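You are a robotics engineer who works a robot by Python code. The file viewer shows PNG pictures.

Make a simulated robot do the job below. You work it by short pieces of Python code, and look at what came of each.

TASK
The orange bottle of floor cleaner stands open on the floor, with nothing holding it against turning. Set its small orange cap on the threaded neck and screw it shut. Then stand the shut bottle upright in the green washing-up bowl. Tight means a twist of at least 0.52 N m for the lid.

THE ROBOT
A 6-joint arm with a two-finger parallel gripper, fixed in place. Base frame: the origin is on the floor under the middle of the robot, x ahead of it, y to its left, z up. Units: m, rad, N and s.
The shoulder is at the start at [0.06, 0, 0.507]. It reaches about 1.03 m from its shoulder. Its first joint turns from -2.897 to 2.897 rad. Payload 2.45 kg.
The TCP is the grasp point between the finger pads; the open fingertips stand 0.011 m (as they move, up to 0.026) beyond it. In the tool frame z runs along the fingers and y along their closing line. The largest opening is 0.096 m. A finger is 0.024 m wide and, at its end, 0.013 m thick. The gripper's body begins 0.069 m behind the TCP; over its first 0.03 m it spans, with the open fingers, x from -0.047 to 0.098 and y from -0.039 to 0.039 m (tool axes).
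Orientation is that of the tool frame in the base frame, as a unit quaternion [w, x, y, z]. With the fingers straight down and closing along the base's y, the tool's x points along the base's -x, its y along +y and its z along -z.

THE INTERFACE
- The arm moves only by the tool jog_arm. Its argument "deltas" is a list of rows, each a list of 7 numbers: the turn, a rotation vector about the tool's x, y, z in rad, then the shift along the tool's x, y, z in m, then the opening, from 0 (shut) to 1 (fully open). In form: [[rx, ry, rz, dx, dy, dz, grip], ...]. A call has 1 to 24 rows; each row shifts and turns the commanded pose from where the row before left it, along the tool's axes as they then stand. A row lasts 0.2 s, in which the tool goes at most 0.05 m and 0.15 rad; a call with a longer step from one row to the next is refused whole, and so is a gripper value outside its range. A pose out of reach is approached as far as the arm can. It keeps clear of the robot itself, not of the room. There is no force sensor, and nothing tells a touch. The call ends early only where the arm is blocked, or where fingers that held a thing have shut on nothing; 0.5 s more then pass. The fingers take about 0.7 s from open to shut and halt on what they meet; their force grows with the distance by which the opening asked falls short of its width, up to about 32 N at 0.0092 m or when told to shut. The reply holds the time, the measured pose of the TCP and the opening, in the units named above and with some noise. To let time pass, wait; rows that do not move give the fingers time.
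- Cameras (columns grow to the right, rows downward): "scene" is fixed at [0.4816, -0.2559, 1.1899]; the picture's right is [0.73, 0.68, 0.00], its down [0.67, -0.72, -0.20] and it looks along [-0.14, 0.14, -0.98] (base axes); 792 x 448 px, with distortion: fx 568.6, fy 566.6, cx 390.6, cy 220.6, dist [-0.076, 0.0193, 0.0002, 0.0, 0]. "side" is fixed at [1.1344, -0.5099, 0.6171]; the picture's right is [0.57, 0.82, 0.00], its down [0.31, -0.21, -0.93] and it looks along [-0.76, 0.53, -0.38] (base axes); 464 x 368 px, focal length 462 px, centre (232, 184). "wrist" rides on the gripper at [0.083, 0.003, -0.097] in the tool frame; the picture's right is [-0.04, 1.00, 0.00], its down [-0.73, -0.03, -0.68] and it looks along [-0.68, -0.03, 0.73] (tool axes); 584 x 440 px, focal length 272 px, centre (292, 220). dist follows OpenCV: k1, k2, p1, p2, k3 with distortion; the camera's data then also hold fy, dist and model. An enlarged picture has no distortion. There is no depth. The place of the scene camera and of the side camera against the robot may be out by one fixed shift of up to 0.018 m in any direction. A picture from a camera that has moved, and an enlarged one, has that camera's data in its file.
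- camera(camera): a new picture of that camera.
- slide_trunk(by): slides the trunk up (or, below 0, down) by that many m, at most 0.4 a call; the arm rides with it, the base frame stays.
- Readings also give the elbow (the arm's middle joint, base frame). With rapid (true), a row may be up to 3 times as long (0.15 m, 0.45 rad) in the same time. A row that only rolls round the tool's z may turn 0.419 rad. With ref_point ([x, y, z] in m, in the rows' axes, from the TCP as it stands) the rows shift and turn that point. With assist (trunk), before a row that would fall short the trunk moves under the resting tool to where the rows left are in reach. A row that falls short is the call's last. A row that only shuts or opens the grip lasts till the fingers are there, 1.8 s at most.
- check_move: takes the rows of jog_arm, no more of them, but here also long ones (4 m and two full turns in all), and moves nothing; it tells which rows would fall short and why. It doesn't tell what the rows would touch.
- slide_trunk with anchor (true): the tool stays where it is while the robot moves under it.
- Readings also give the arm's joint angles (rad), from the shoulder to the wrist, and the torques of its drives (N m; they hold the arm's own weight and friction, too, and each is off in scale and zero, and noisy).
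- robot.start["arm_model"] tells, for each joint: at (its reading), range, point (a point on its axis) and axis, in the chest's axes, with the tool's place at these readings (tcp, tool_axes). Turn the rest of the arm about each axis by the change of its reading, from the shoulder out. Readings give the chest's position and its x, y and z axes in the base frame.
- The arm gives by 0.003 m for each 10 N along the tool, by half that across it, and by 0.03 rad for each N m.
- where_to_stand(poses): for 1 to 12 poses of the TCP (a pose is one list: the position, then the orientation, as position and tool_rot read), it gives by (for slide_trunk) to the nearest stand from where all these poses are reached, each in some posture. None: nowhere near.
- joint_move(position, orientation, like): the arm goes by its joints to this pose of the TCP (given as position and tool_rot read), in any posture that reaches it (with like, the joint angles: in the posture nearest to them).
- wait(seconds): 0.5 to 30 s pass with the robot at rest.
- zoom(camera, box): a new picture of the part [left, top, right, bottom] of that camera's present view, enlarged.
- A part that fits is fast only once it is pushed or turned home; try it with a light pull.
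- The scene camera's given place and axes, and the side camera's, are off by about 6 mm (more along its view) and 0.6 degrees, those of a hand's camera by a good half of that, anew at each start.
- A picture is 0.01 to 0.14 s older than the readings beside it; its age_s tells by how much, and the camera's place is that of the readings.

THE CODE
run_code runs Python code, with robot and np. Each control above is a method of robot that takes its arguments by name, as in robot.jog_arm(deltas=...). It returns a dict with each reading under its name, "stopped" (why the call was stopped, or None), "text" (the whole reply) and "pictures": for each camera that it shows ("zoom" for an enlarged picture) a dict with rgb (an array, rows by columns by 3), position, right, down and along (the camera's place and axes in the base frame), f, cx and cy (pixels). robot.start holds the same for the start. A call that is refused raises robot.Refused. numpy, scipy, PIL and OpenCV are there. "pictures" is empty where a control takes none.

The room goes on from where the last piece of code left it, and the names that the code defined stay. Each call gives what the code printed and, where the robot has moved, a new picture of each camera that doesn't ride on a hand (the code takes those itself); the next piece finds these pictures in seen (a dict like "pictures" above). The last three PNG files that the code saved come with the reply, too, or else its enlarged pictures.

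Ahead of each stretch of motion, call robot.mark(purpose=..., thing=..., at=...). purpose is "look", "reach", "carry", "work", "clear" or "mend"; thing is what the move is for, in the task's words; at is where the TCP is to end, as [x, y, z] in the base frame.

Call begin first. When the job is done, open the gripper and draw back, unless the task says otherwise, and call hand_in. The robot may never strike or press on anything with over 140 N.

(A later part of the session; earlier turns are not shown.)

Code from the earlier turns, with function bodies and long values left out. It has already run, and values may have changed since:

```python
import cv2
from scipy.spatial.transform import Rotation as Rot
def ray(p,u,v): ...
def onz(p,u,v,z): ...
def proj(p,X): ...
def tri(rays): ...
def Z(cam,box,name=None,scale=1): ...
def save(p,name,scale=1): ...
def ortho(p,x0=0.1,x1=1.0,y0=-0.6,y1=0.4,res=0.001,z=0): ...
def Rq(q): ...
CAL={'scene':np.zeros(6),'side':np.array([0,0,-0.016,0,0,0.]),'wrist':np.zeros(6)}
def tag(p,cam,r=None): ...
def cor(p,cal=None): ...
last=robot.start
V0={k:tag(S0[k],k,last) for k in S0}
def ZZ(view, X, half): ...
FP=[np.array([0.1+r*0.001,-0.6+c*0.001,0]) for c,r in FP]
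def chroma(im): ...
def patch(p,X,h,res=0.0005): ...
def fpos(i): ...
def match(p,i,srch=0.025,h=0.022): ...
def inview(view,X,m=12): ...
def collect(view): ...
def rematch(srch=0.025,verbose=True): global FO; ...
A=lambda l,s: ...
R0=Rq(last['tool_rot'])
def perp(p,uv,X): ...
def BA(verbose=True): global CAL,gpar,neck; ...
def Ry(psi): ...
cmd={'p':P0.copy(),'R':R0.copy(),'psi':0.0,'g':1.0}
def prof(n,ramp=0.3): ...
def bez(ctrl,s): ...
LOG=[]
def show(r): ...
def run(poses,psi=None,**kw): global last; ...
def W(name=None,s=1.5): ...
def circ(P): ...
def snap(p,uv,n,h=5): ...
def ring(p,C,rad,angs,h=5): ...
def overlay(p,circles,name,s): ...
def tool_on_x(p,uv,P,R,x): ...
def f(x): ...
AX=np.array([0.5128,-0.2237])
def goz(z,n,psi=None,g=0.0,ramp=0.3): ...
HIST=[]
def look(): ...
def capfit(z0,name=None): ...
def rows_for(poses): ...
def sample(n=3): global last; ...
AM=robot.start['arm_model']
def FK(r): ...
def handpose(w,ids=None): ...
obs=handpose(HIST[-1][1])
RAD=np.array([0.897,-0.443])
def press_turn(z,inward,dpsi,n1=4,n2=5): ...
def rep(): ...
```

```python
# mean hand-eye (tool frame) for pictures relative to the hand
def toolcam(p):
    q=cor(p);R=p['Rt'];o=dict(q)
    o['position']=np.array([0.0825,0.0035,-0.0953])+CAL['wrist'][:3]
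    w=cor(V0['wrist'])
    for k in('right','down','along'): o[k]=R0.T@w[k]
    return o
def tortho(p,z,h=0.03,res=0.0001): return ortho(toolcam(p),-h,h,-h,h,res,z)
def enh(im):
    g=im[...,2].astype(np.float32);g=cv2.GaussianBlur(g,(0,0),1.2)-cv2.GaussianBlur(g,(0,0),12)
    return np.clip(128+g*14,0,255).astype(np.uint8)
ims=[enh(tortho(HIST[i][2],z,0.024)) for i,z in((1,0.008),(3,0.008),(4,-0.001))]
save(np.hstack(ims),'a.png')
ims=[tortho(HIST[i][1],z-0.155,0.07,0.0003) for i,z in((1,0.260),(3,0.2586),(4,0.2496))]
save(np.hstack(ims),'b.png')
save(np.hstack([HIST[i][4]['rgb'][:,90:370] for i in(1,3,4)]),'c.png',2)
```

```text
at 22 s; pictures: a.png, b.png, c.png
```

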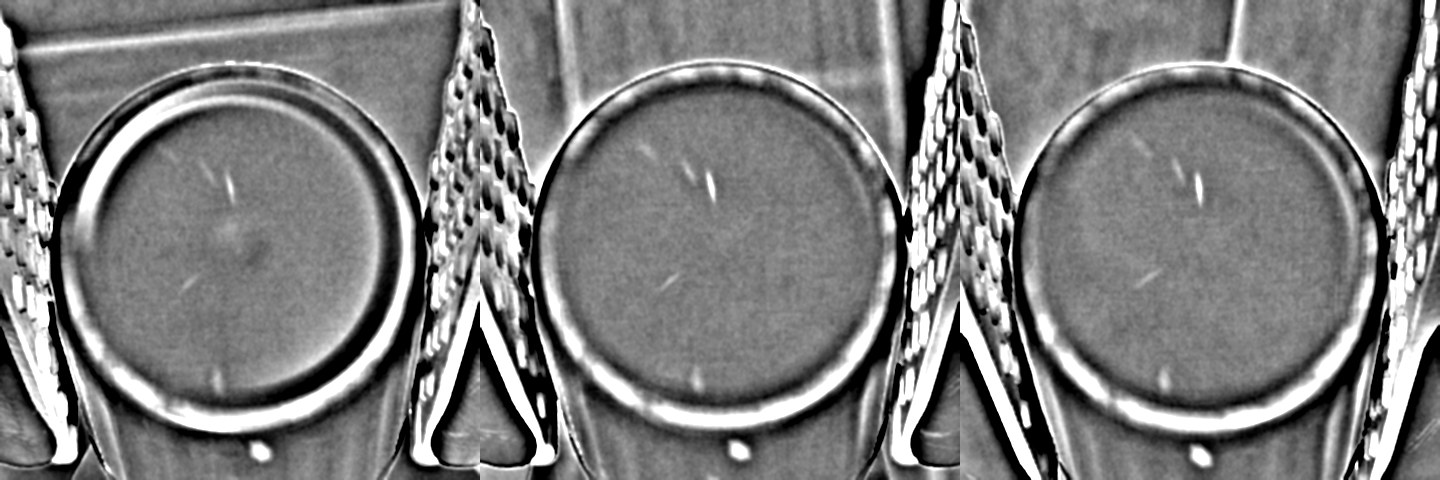

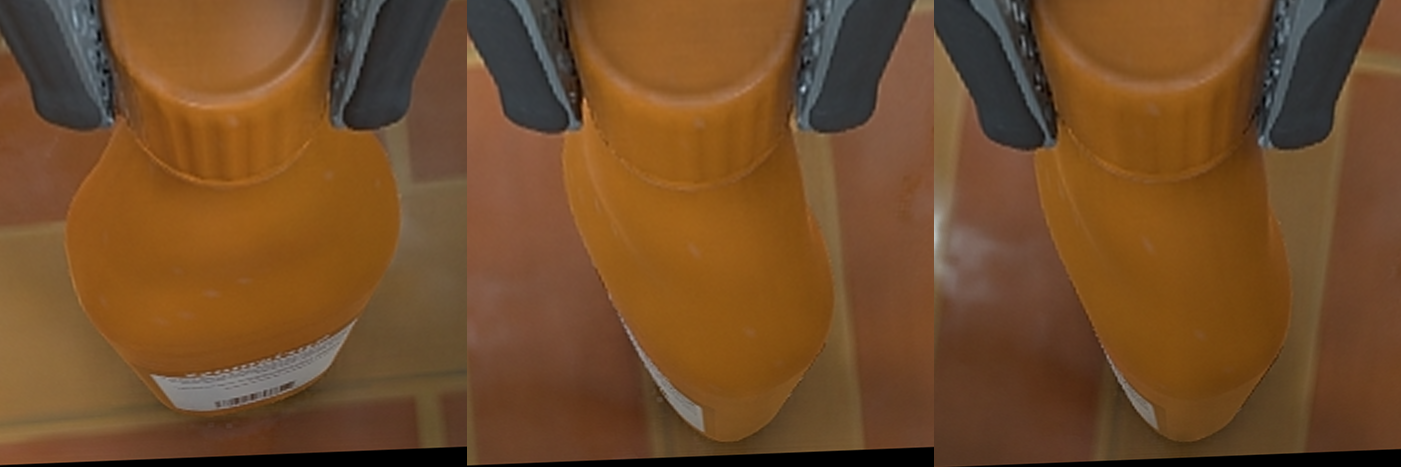

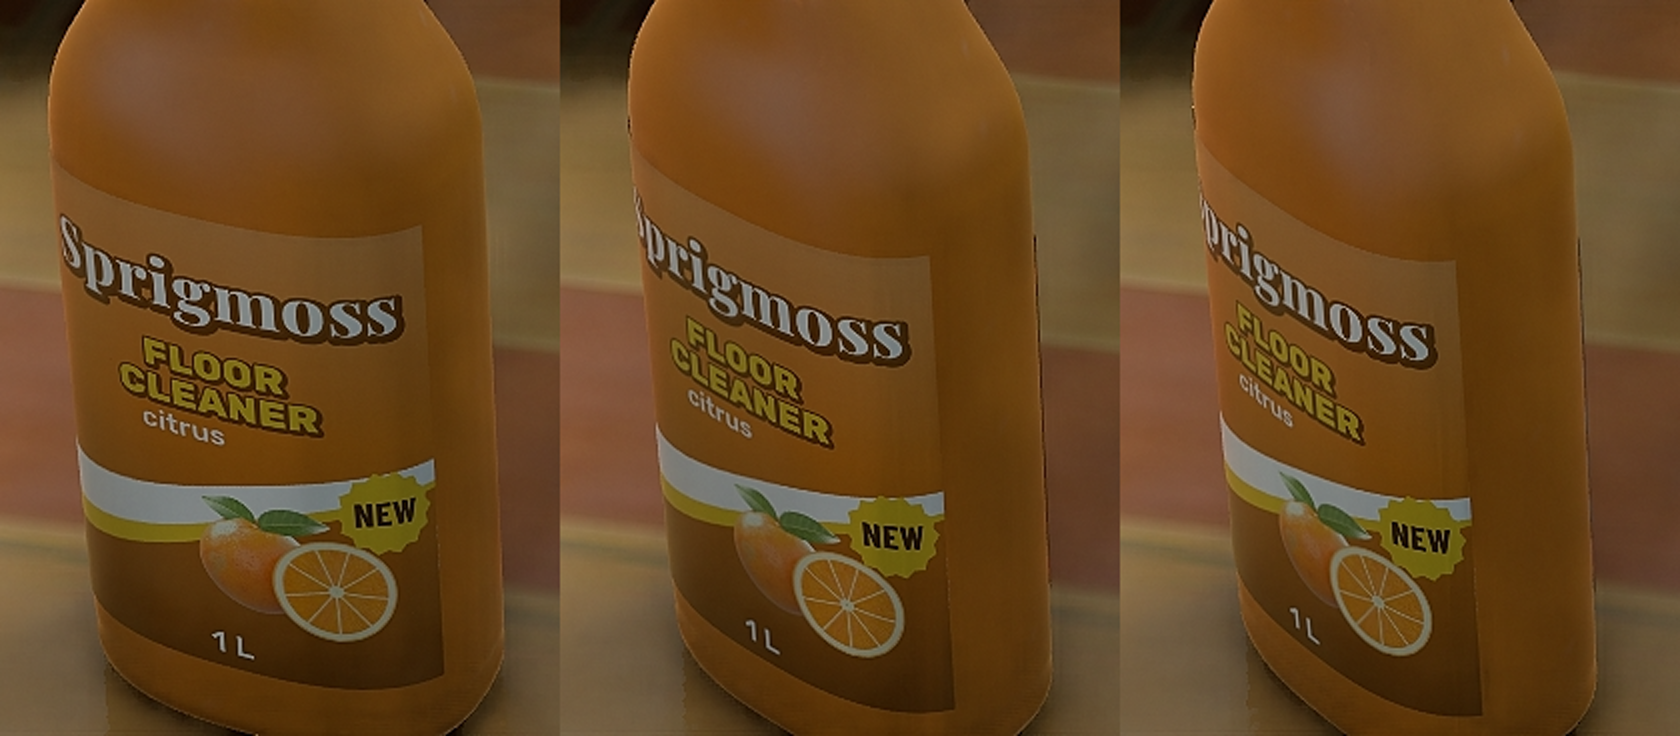

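```python
robot.mark(purpose='reach',thing='top of the small orange cap',at=[0.5116,-0.2235,0.278])
p0=cmd['p'].copy();a0=cmd['psi'];t1=np.array([0.5118,-0.2236,0.2492]);t2=np.array([0.5118,-0.2236,0.2860])
poses=[(p0+(t1-p0)*a,Ry(a0+0.012*a),0.0) for a in(0.6,1.0)]+[(t1,Ry(a0+0.012),0.54)]
poses+=[(t1+(t2-t1)*a,Ry(a0+0.012+0.65*a),0.54) for a in prof(6)]
run(poses,a0+0.662);rep();look()
```

```text
t 24.9 stop None pos [0.5098, -0.2245, 0.2855] err mm [-2.  -0.9 -0.5] rot err [-0.0012  0.0016  0.007 ] w 0.0514
  q [0.463, 0.627, 0.0, 1.99, 0.009, 0.525, 1.396] tau [-0.73, -16.64, 2.47, -6.27, -0.26, -0.25, 0.14]
lag -0.006398935089916735 FK [ 0.5099 -0.2238  0.2862] [ 0.0016  0.0042 -1.    ] chest [0.0001, 0.0, 1.0]
tcp by cam [ 0.5112 -0.2231  0.2871] cmd [ 0.5118 -0.2236  0.286 ]
label shift px -138 -20 0.224
at 25 s; pictures: scene, side, a.png, b.png
```

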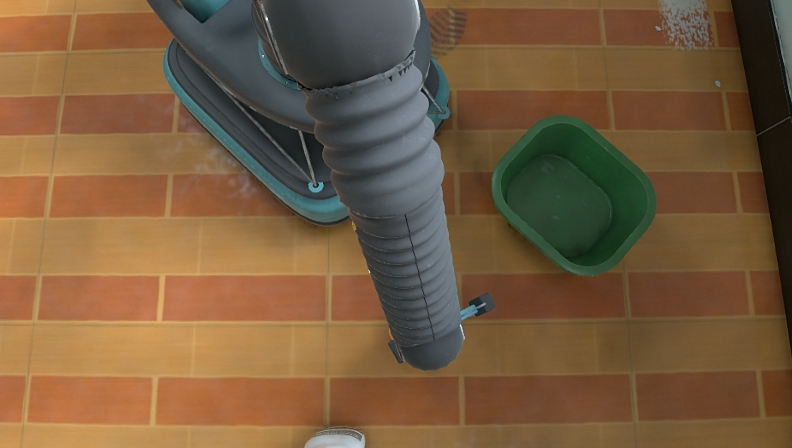

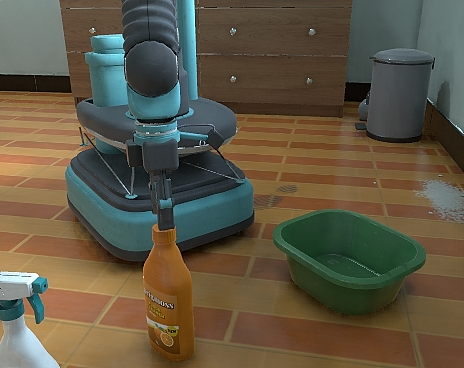

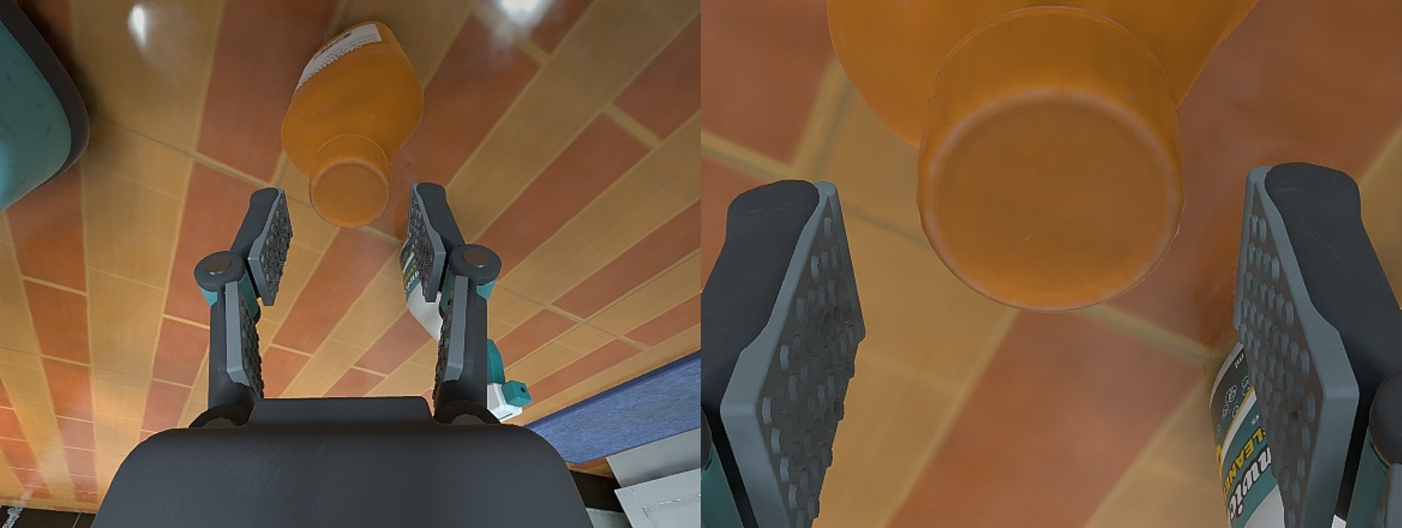

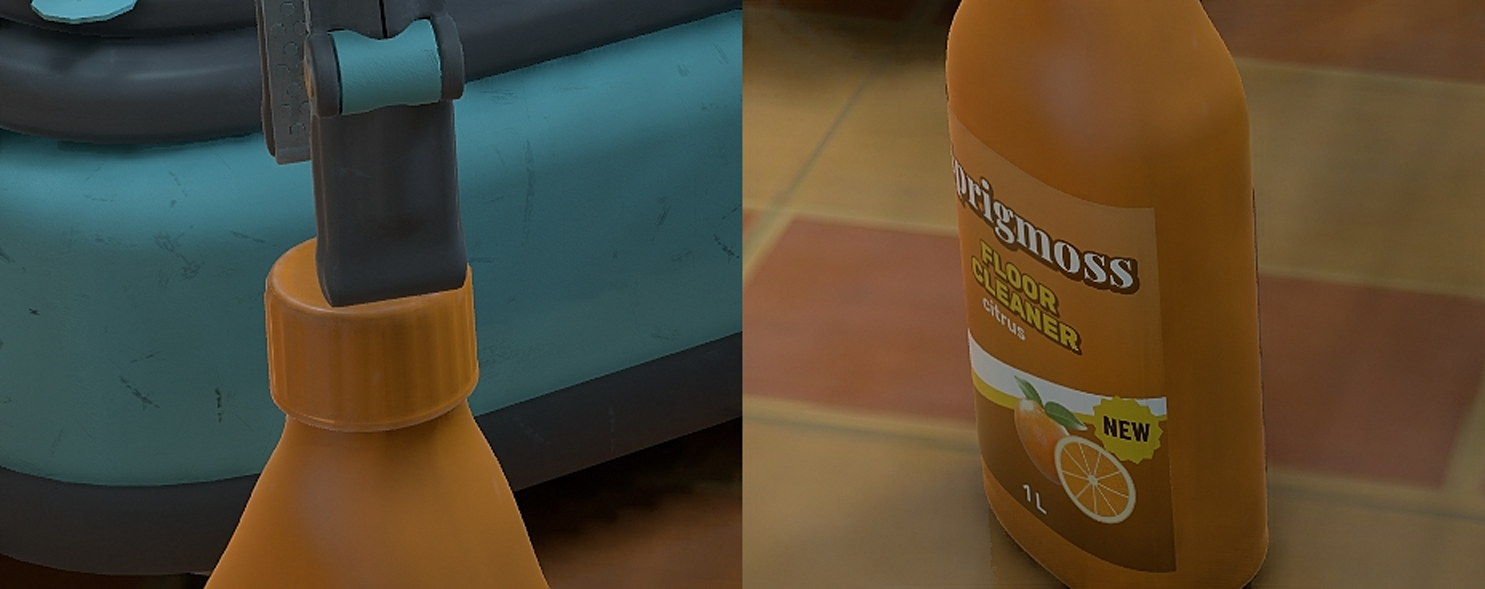

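```python
def capimg(i,z): return enh(tortho(HIST[i][2],z,0.024))
def capcircle(i,z):
    p=HIST[i][2];q=toolcam(p);x=np.array([0,0,0.0188])
    for h in(12,4):
        pts=[]
        for a in np.pi+np.linspace(-1.15,1.15,15):
            f=lambda a:proj(q,np.array([x[0]+x[2]*np.cos(a),x[1]+x[2]*np.sin(a),z]))[0]
            t=f(a+0.01)-f(a-0.01);t/=np.linalg.norm(t)
            pts.append(onz(q,*snap(p,f(a),np.array([t[1],-t[0]]),h),z))
        x=circ(pts)
    return x*1000
print(capcircle(1,0.0092),capcircle(3,0.0092),capcircle(4,0.0002))
for z in(0.035,0.036,0.037,0.038):print(z,capcircle(5,z))
C=capfit(0.2277,'b.png')
save(np.hstack([capimg(4,-0.001),capimg(5,0.0355)]),'a.png')
tip=tag(Z('wrist',[315,140,412,213],'c.png',1.5),'wrist',last)
```

```text
[ 0.4478  0.4073 18.7949] [-0.2856 -0.2613 18.7997] [-0.1763 -0.1573 18.8258]
0.035 [ 1.1024  0.4241 18.4963]
0.036 [ 0.4926  0.4076 18.6317]
0.037 [ 0.2393  0.4999 19.0983]
0.038 [-0.7035  0.3491 18.9202]
cap bottom z by top edge 0.22657664986442536
at 25 s; pictures: b.png, a.png, c.png
```

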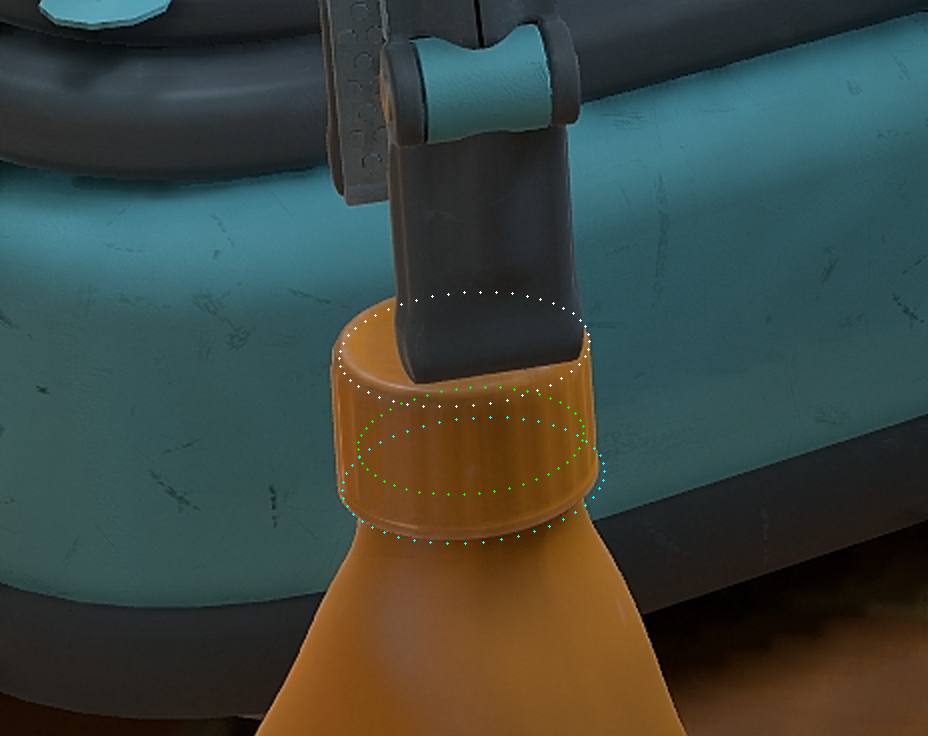

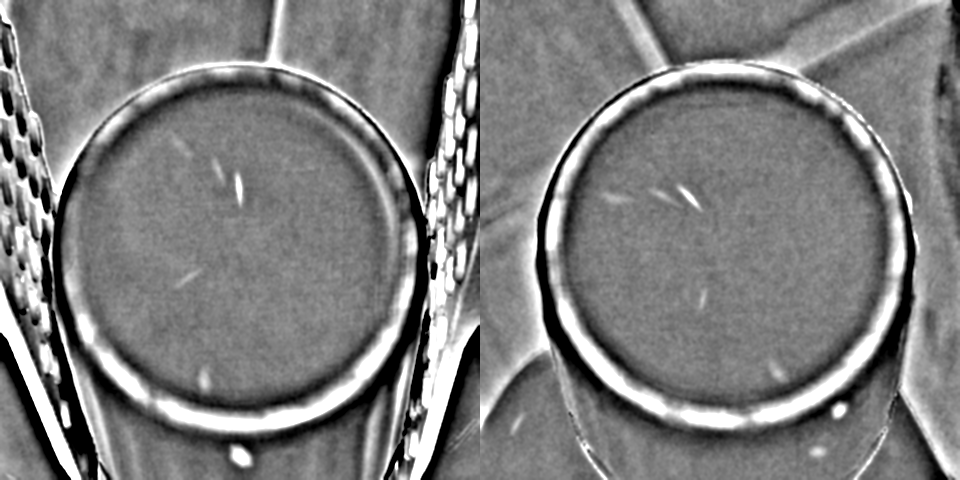

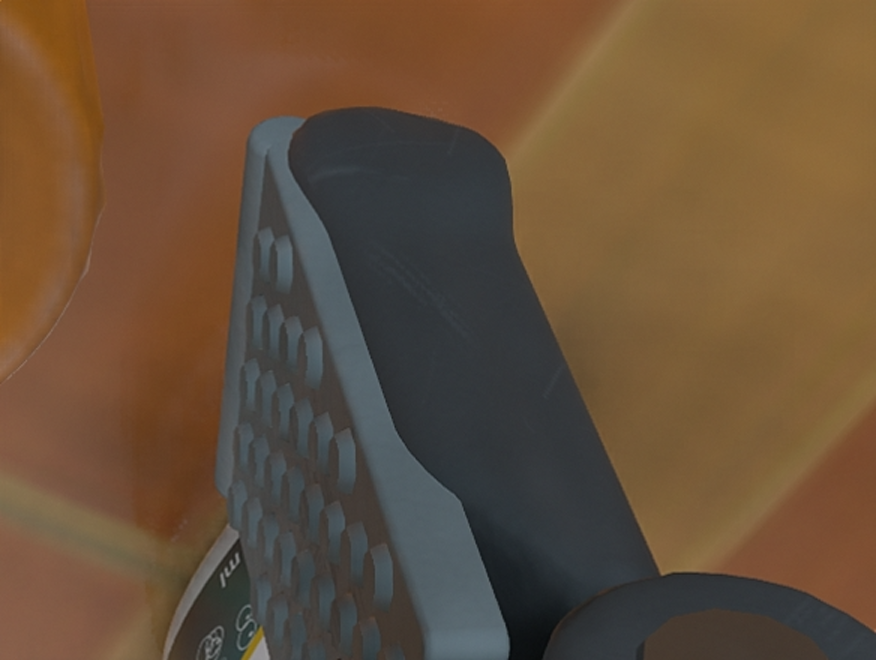

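```python
AX=np.array([0.5123,-0.2235]);ZC=0.2765;G=0.305
def pp(d,k=0.11): return np.r_[AX-RAD*k*max(d,0),ZC-d]
robot.mark(purpose='work',thing='small orange cap',at=[0.5115,-0.224,0.2765])
R=Ry(cmd['psi'])
poses=[(cmd['p'].copy(),R,G)]+[(pp(d),R,G) for d in(-0.005,0,0.005,0.010,0.015,0.019,0.021)]
run(poses);rep();look();print(capcircle(-1,0.0272))
```

```text
t 27.2 stop None pos [0.5117, -0.2243, 0.2767] err mm [ 1.5 -1.8 21.2] rot err [-0.0084  0.0012  0.007 ] w 0.0339
  q [0.461, 0.651, 0.0, 1.99, 0.005, 0.496, 1.401] tau [-0.31, 0.29, 2.36, 5.1, -0.33, -1.52, 0.08]
lag -0.006008485806709318 FK [ 0.5116 -0.2239  0.2758] [ 0.0071 -0.0008 -1.    ] chest [-0.0019, 0.0009, 1.0]
tcp by cam [ 0.5116 -0.2238  0.2759] cmd [ 0.5102 -0.2225  0.2555]
label shift px -138 -20 0.223
[-1.4322  0.466  18.5483]
at 27 s; pictures: scene, side, a.png, b.png
```

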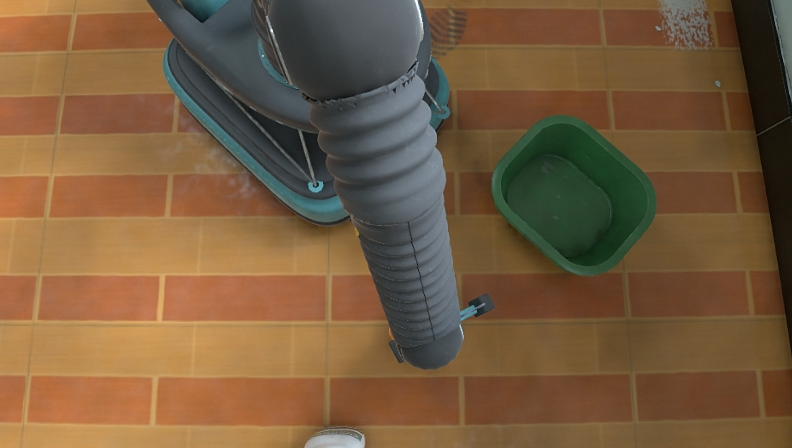

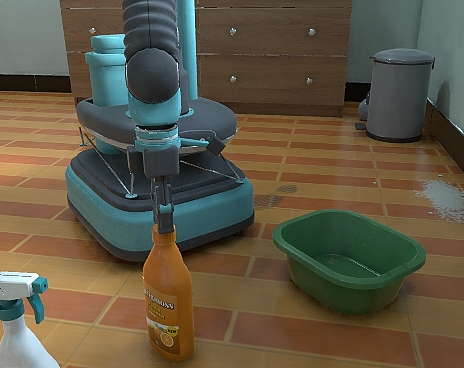

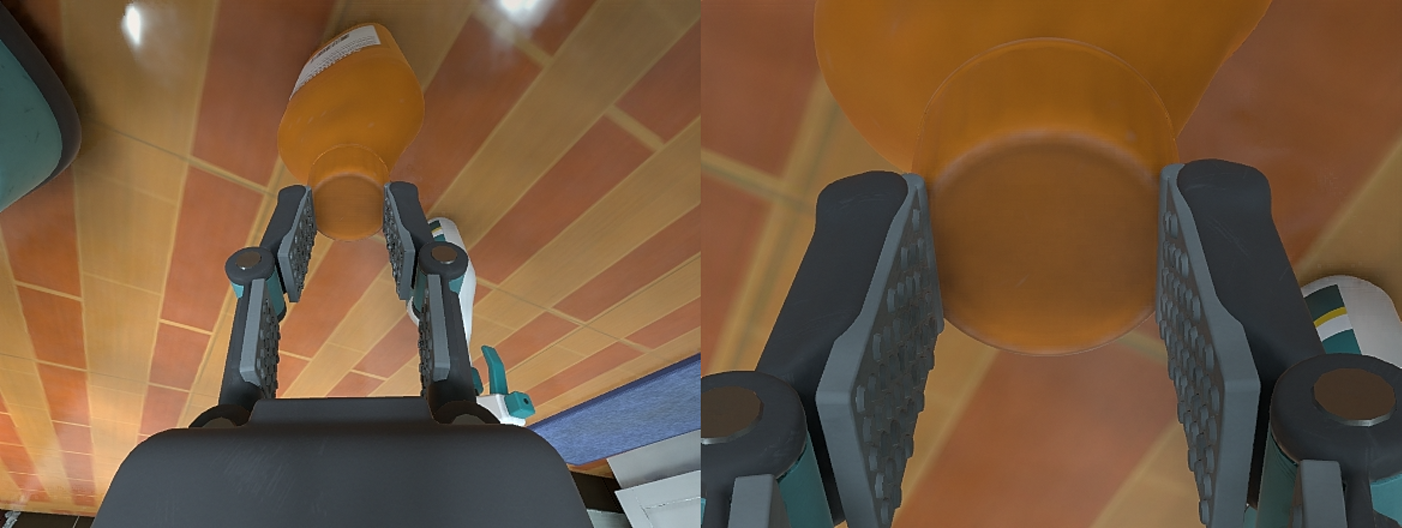

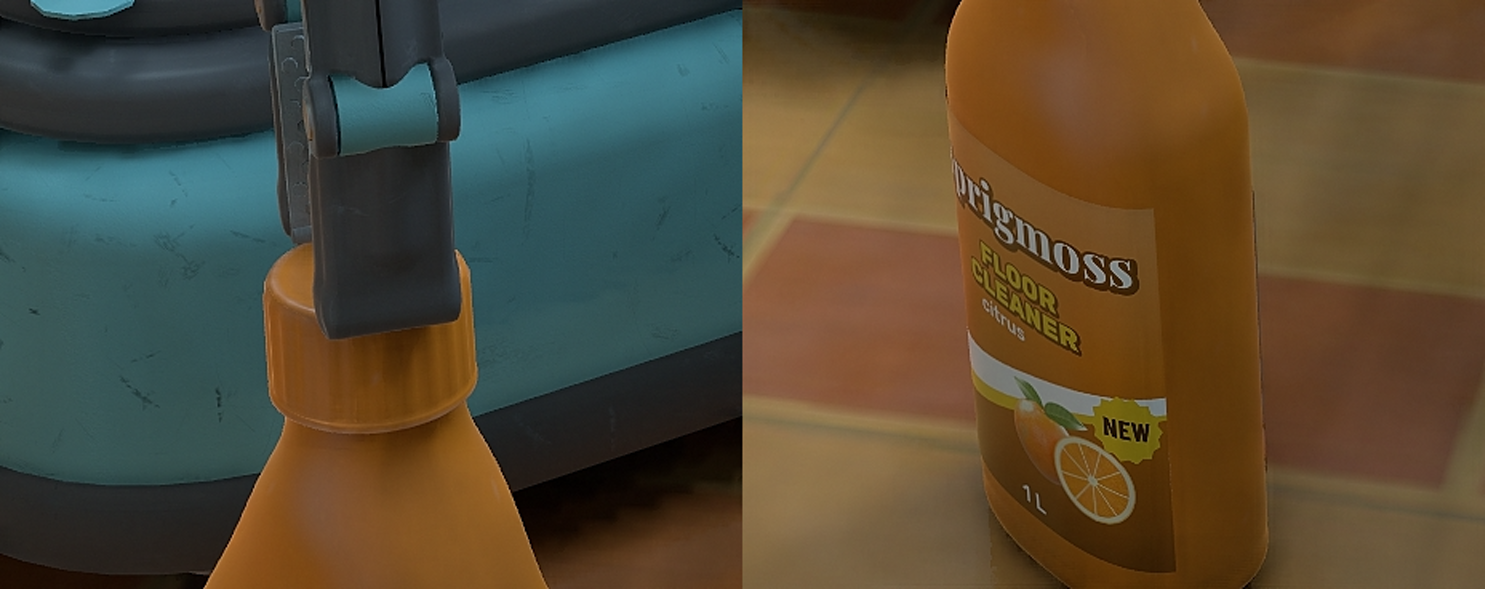

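```python
robot.mark(purpose='work',thing='small orange cap',at=[0.5115,-0.224,0.276])
G=0.268;a0=cmd['psi'];p0=cmd['p'].copy();t=pp(0.0235,0.135)
poses=[(p0+(t-p0)*a,Ry(a0),G) for a in(0.2,0.6,1.0)]+[(t,Ry(a0-0.35*a),G) for a in prof(6,0.2)]
run(poses,a0-0.35);rep();look()
save(np.vstack([np.hstack([np.dstack([capimg(i,0.0255)]*3) for i in(-2,-1)]),np.hstack([tortho(HIST[i][1],0.276-0.155,0.072,0.0003)[:480,:480] for i in(-2,-1)])]),'c.png')
```

```text
t 29.7 stop None pos [0.5126, -0.2229, 0.2762] err mm [ 3.1 -0.8 23.2] rot err [-0.0107  0.0036 -0.0292] w 0.0289
  q [0.461, 0.648, 0.0, 1.99, 0.003, 0.494, 1.717] tau [1.12, 0.94, 1.81, 7.65, 0.35, -0.7, 0.94]
lag 0.029747650480417942 FK [ 0.5126 -0.2246  0.2772] [ 0.0114 -0.004  -0.9999] chest [-0.0021, 0.001, 1.0]
tcp by cam [ 0.5117 -0.2238  0.2769] cmd [ 0.5095 -0.2221  0.253 ]
label shift px -136 -20 0.225
at 30 s; pictures: scene, side, a.png, b.png, c.png
```

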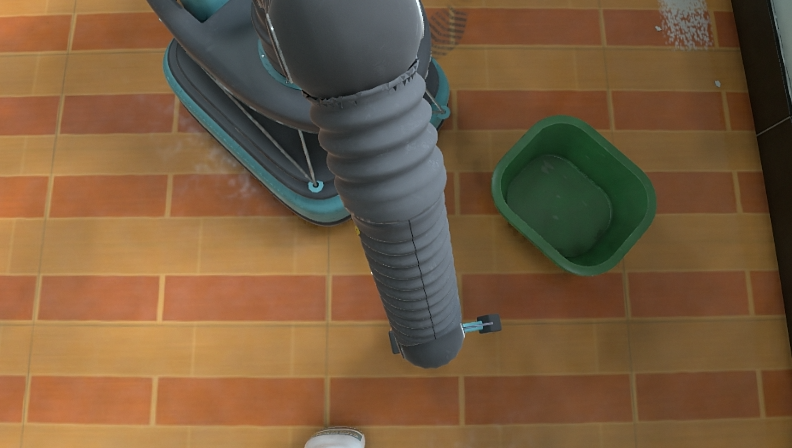

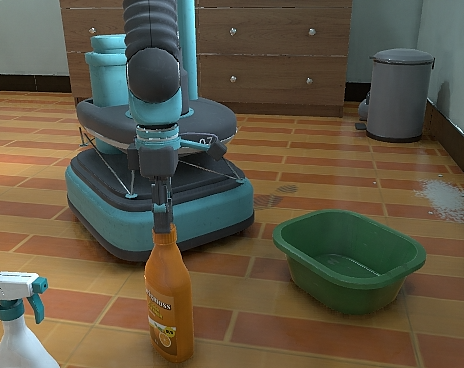

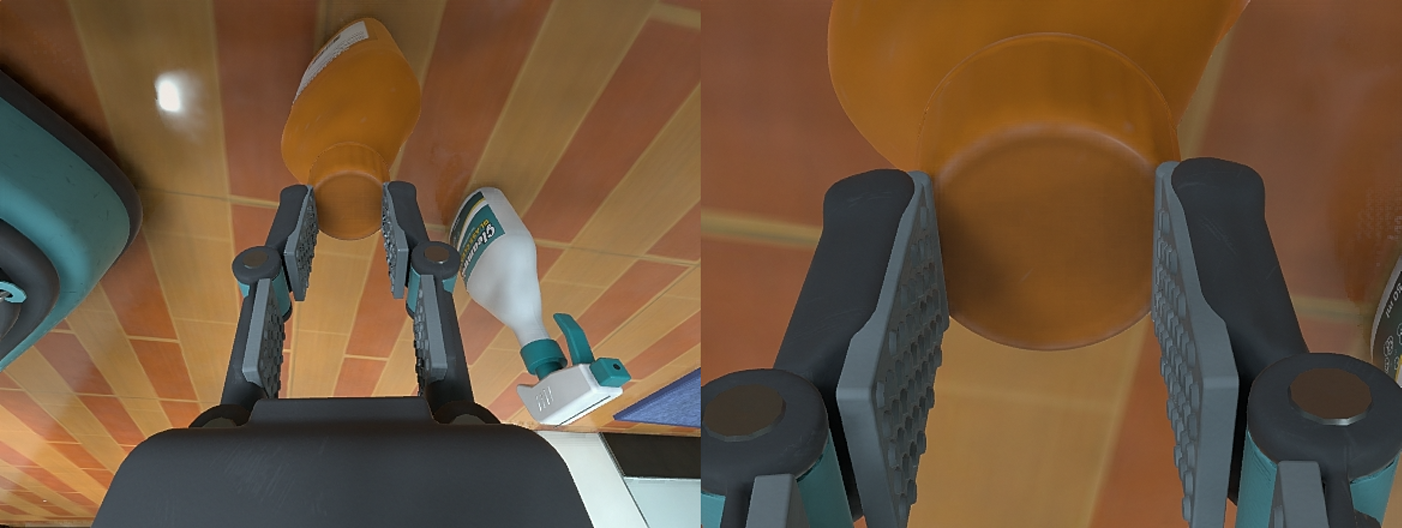

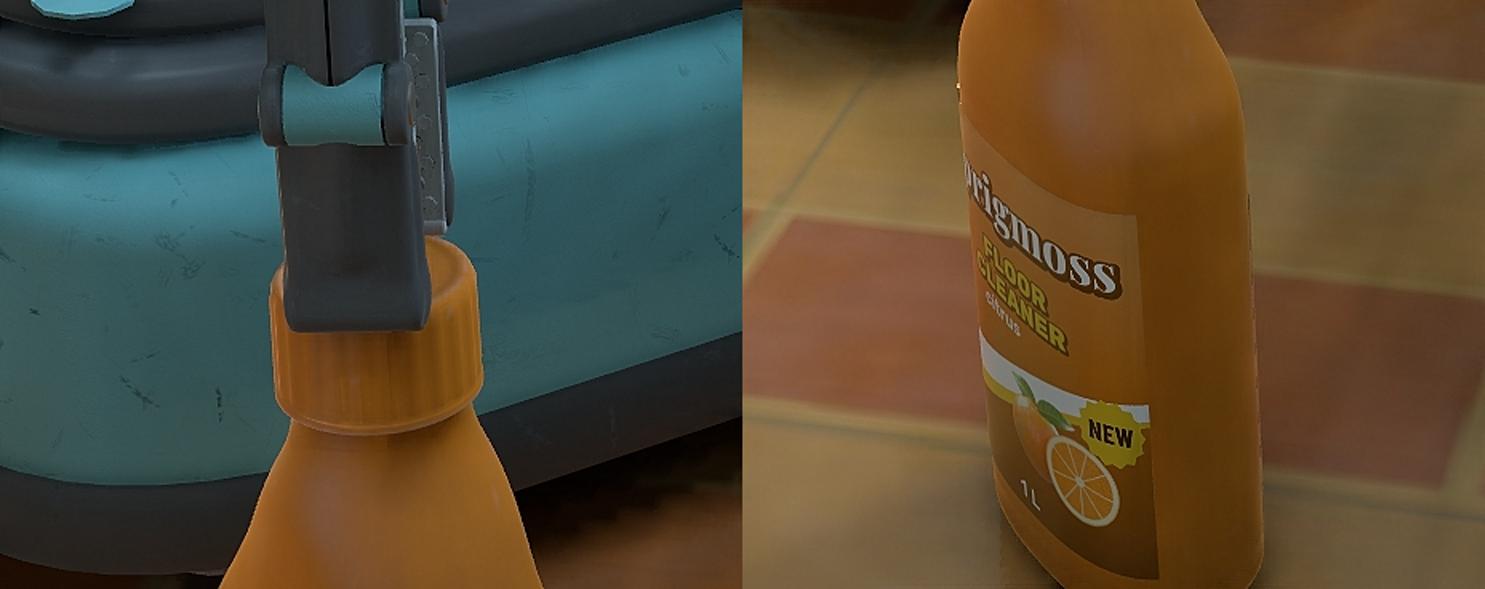

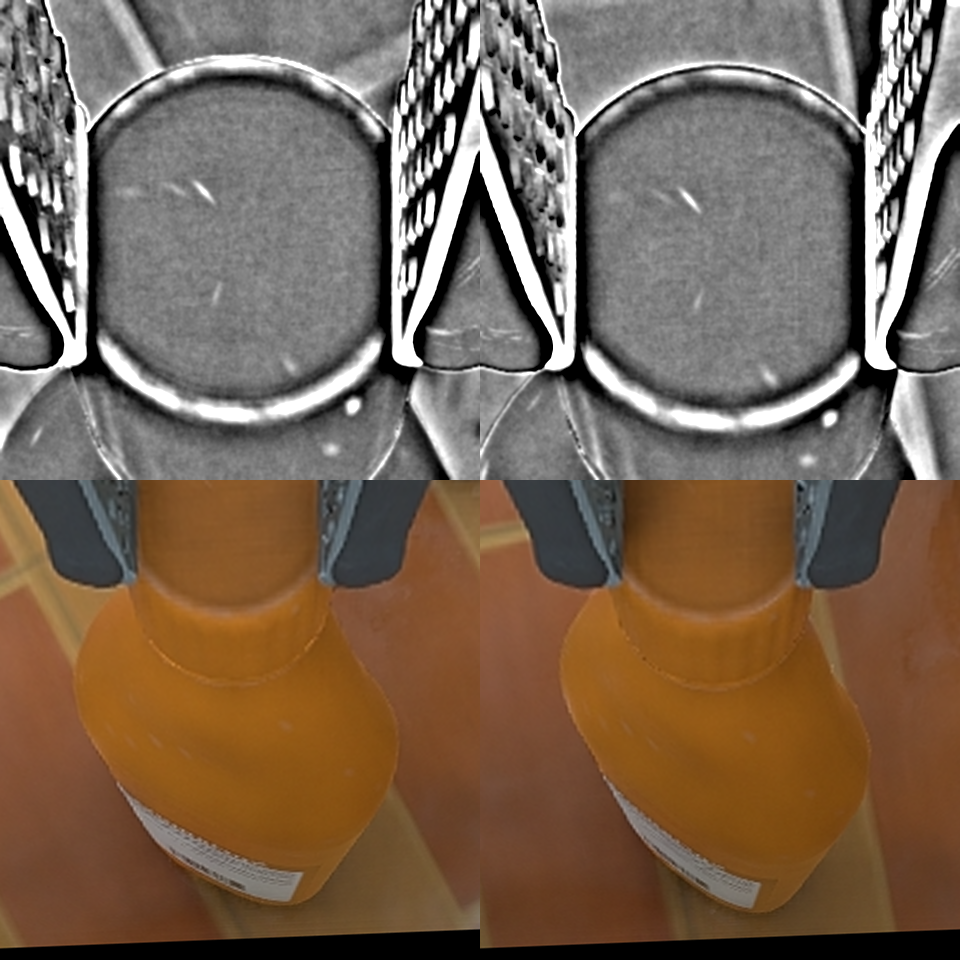

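```python
AX=np.array([0.5129,-0.2230]);a0=cmd['psi'];p0=cmd['p'].copy()
robot.mark(purpose='reach',thing='orange bottle of floor cleaner',at=[0.5129,-0.223,0.251])
t1=np.r_[AX,0.2810];t2=np.r_[AX,0.2510];a1=a0+0.02
poses=[(p0+(t1-p0)*a,Ry(a0+0.02*a),G) for a in prof(4)]+[(t1,Ry(a1),0.55)]+[(t1+(t2-t1)*a,Ry(a1),0.55) for a in prof(4)]+[(t2,Ry(a1),0.0)]
run(poses,a1);rep();look();print(capcircle(-1,0.0012))
```

```text
t 33.5 stop None pos [0.5118, -0.2237, 0.2525] err mm [-1.1 -0.7  1.5] rot err [-0.0001  0.0045  0.0025] w 0.0395
  q [0.459, 0.698, 0.0, 1.981, 0.009, 0.463, 1.724] tau [-0.04, -17.07, 1.42, -5.2, -0.22, -0.31, 0.16]
lag -0.0006634692220326421 FK [ 0.5134 -0.2225  0.2529] [ 0.0014  0.0039 -1.    ] chest [0.0001, -0.0001, 1.0]
tcp by cam [ 0.5126 -0.2231  0.2525] cmd [ 0.5129 -0.223   0.251 ]
label shift px -134 -20 0.226
[ 0.3089 -0.1532 18.5715]
at 34 s; pictures: scene, side, a.png, b.png
```

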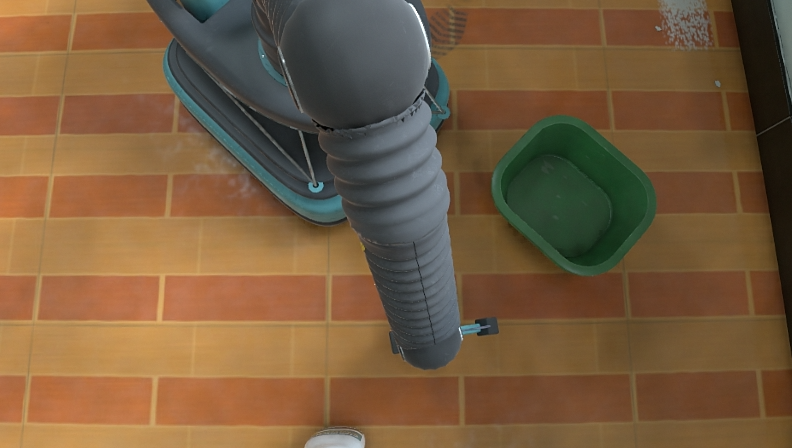

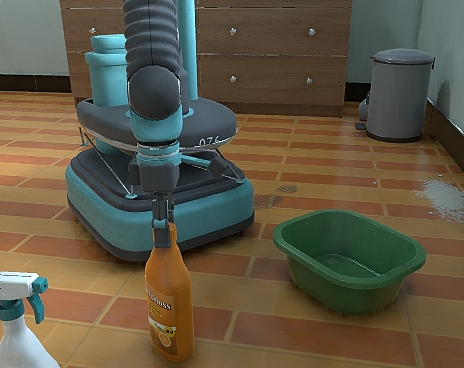

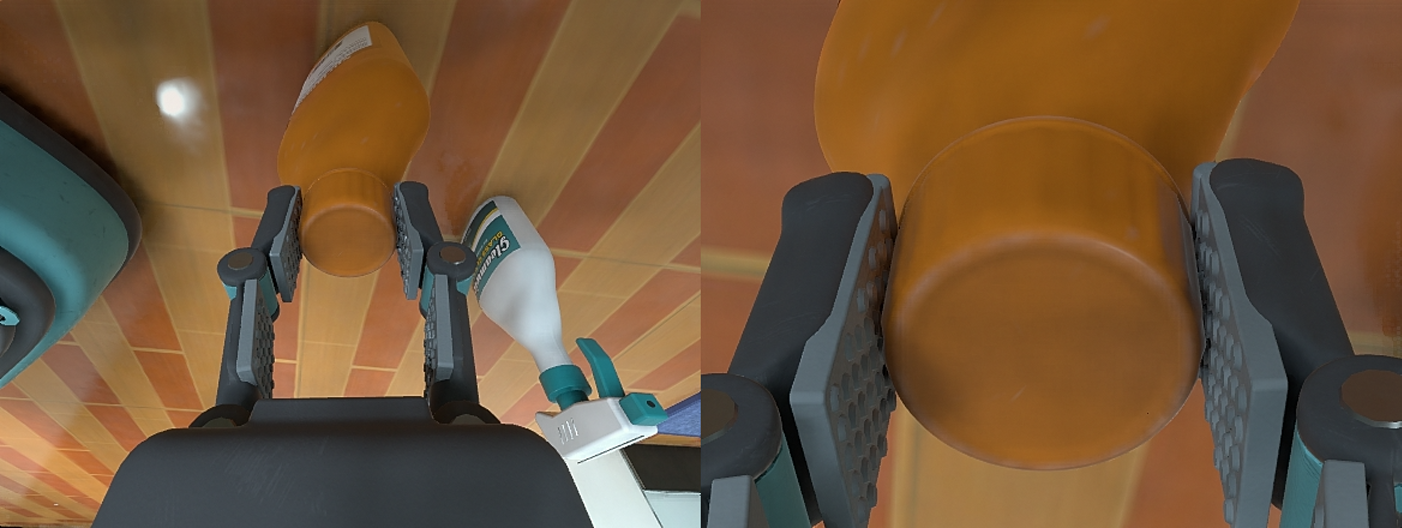

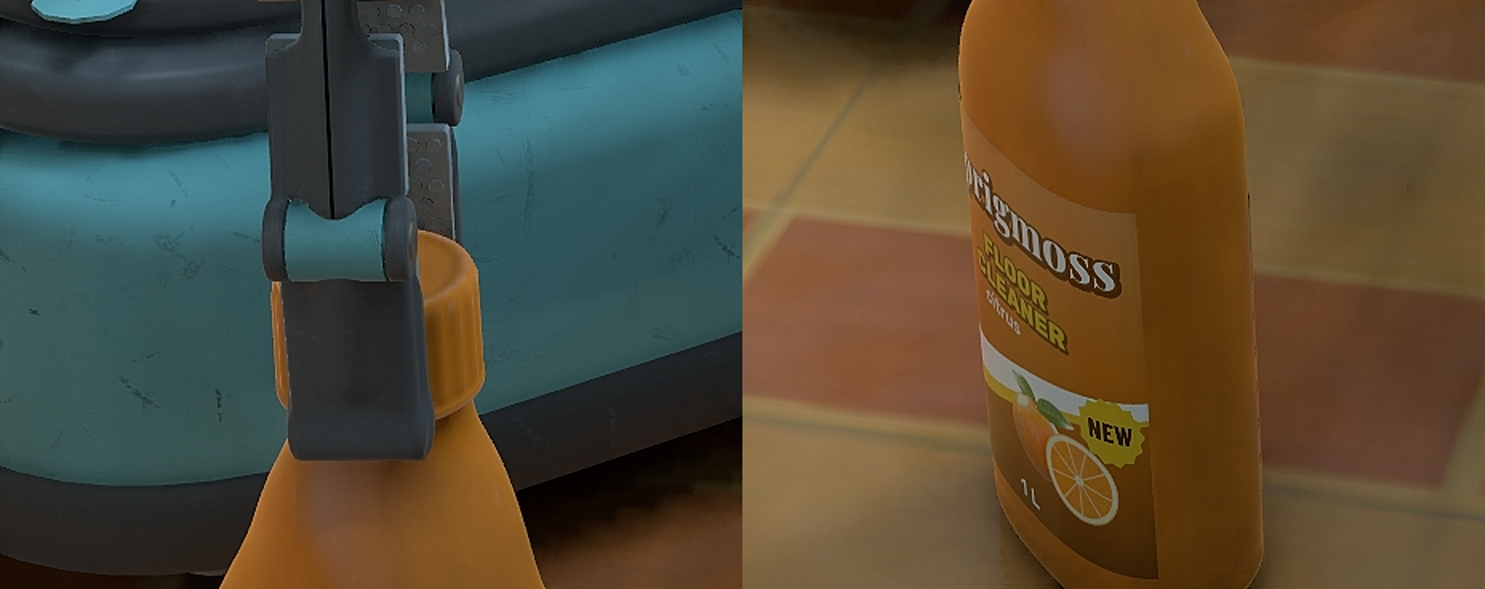

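```python
save(np.vstack([np.hstack([np.dstack([capimg(i,z)]*3) for i,z in((-3,0.0255),(-2,0.0258),(-1,0.001))]),np.hstack([tortho(HIST[i][1],z-0.19,0.072,0.0003)[:480,:480] for i,z in((-3,0.276),(-2,0.2762),(-1,0.2515))])]),'a.png')
B=np.array([0.549,0.188,0.005])
bs=ZZ(V0['scene'],B,120);bd=ZZ(V0['side'],B+[-0.05,0.02,0],60)
def en2(im):
    g=im.astype(np.float32).mean(2);g=cv2.GaussianBlur(g,(0,0),1.5)-cv2.GaussianBlur(g,(0,0),20)
    return np.clip(128+g*12,0,255).astype(np.uint8)
o=[en2(ortho(cor(p),0.42,0.68,0.07,0.31,0.0005,0.005)) for p in(bs,bd)]
save(np.hstack(o),'b.png')
p0=cmd['p'].copy();t=np.array([0.549,0.188,0.2665]);a0=cmd['psi']
s=prof(24,0.3)
pts=bez([p0,p0+[0,0,0.10],[0.52,-0.15,0.45],[0.545,0.10,0.45],[0.549,0.19,0.49],[0.549,0.188,0.42],t],s)
print(np.c_[pts,pts[:,2]-0.254])
poses=[(p,Ry(a0+0.5*(p[1]-p0[1])/(t[1]-p0[1])),0.0) for p in pts]
print(robot.check_move(deltas=rows_for(poses))['text'])
```

```text
[[ 0.5129 -0.223   0.2547  0.0007]
 [ 0.513  -0.2223  0.2657  0.0117]
 [ 0.5132 -0.2195  0.2832  0.0292]
 [ 0.514  -0.2122  0.3057  0.0517]
 [ 0.5153 -0.1982  0.3303  0.0763]
 [ 0.5173 -0.1773  0.3543  0.1003]
 [ 0.5199 -0.151   0.3753  0.1213]
 [ 0.5226 -0.1218  0.3929  0.1389]
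 [ 0.5255 -0.0909  0.4073  0.1533]
 [ 0.5285 -0.059   0.4192  0.1652]
 [ 0.5314 -0.0263  0.4288  0.1748]
 [ 0.5344  0.0069  0.4364  0.1824]
 [ 0.5373  0.0405  0.4418  0.1878]
 [ 0.5402  0.0745  0.4444  0.1904]
 [ 0.543   0.1085  0.443   0.189 ]
 [ 0.5457  0.1414  0.4344  0.1804]
 [ 0.5476  0.1678  0.4133  0.1593]
 [ 0.5486  0.1812  0.3825  0.1285]
 [ 0.5489  0.1861  0.351   0.097 ]
 [ 0.549   0.1876  0.3226  0.0686]
 [ 0.549   0.1879  0.299   0.045 ]
 [ 0.549   0.188   0.2812  0.0272]
 [ 0.549   0.188   0.2702  0.0162]
 [ 0.549   0.188   0.2665  0.0125]]
every row is in reach
at 34 s; pictures: scene, side, a.png, b.png
```

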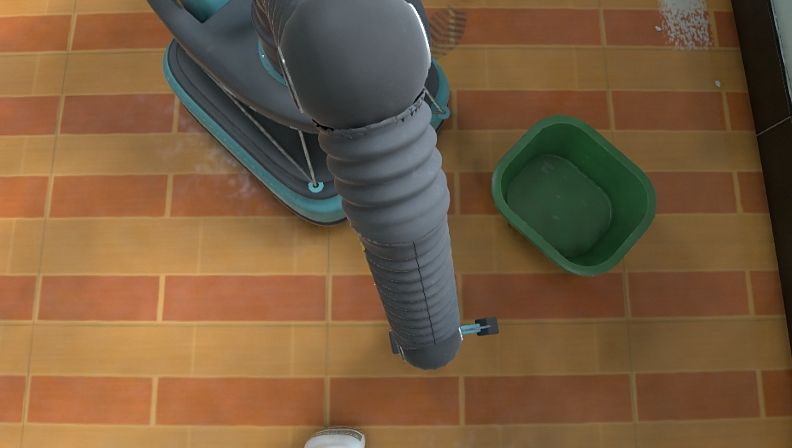

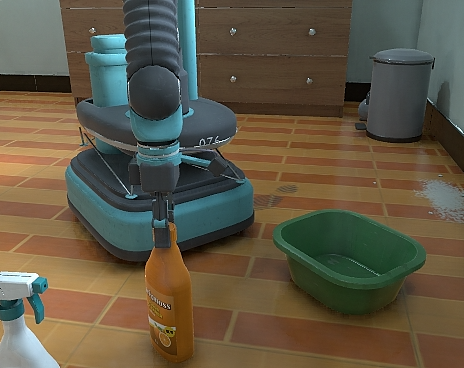

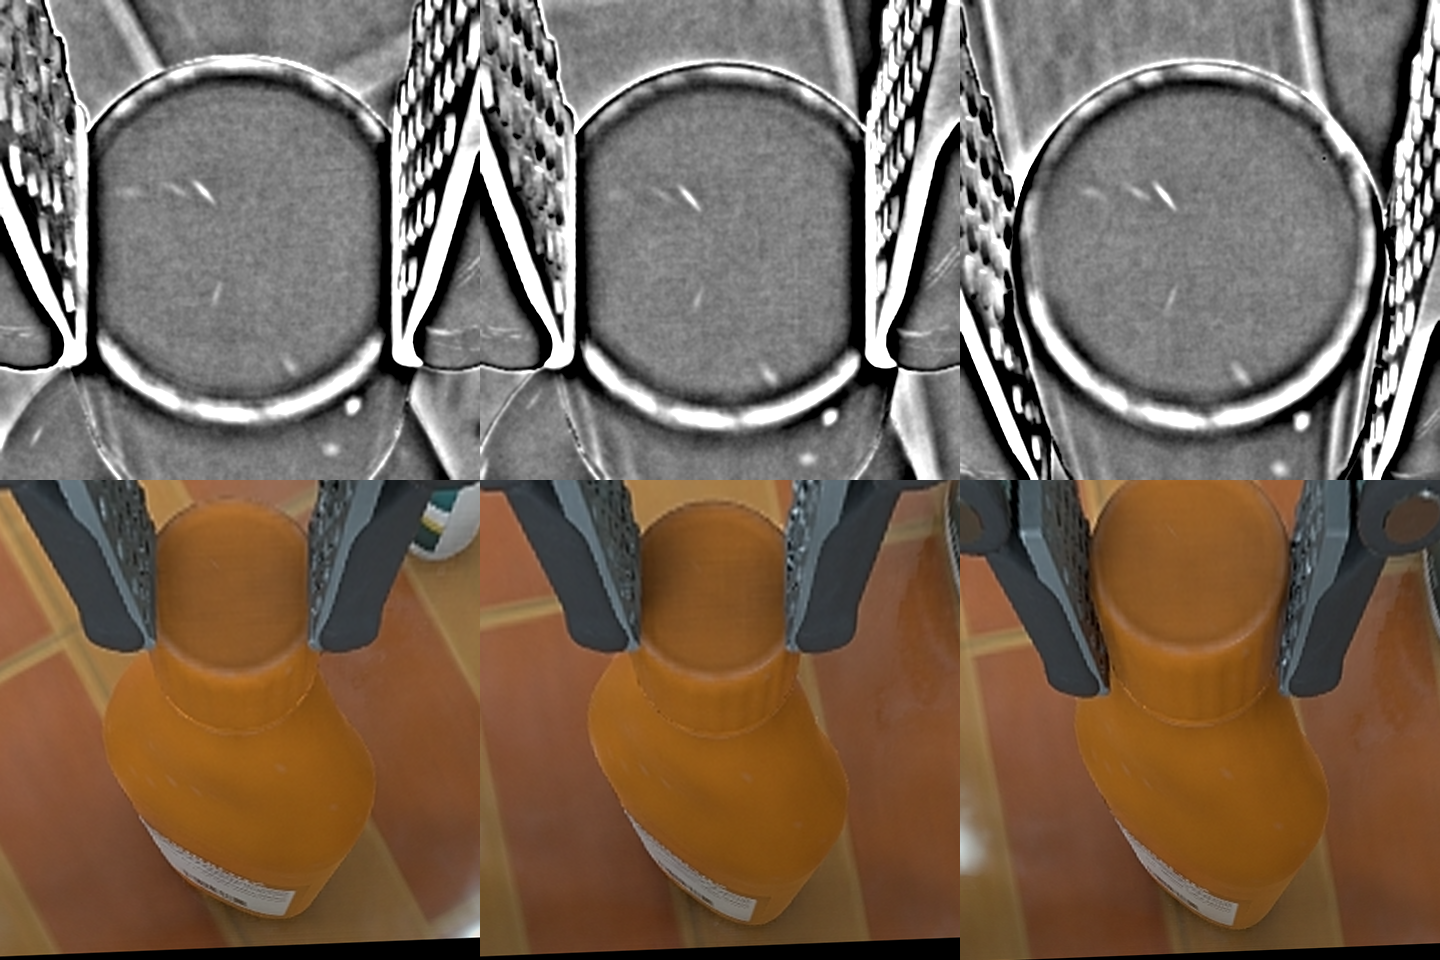

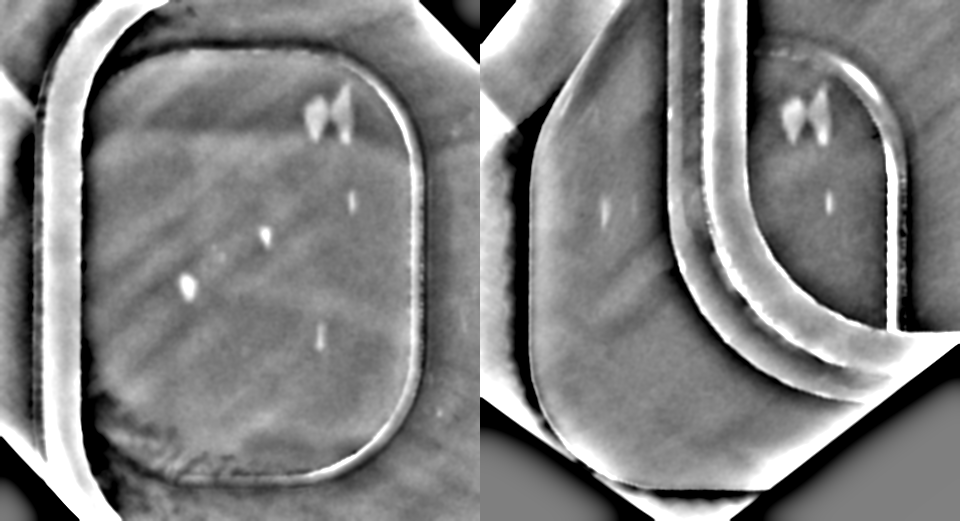

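```python
robot.mark(purpose='carry',thing='orange bottle of floor cleaner',at=[0.549,0.188,0.256])
run(poses,a0+0.5);rep()
w=W();wz=tag(Z('wrist',[202,110,382,246]),'wrist',last);HIST.append((dict(cmd),w,wz,None,None))
save(np.hstack([w['rgb'],wz['rgb']]),'a.png',1.2);print(capcircle(-1,0.0012))
sb=ZZ(V0['side'],np.array([0.549,0.188,0.15]),100);save(sb,'b.png',2)
```

```text
t 38.6 stop None pos [0.549, 0.1874, 0.2667] err mm [ 0.  -0.6  0.2] rot err [-0.0012  0.0043  0.0064] w 0.0395
  q [-0.367, 0.695, 0.0, 1.925, 0.002, 0.52, 2.061] tau [-0.64, -20.26, 0.82, -7.49, -0.2, -0.53, 0.1]
lag -0.00534665797466527 FK [0.5487 0.1886 0.2665] [ 0.001   0.0012 -1.    ] chest [0.0003, 0.0003, 1.0]
[ 0.197  -0.1589 18.3368]
at 39 s; pictures: scene, side, a.png, b.png
```

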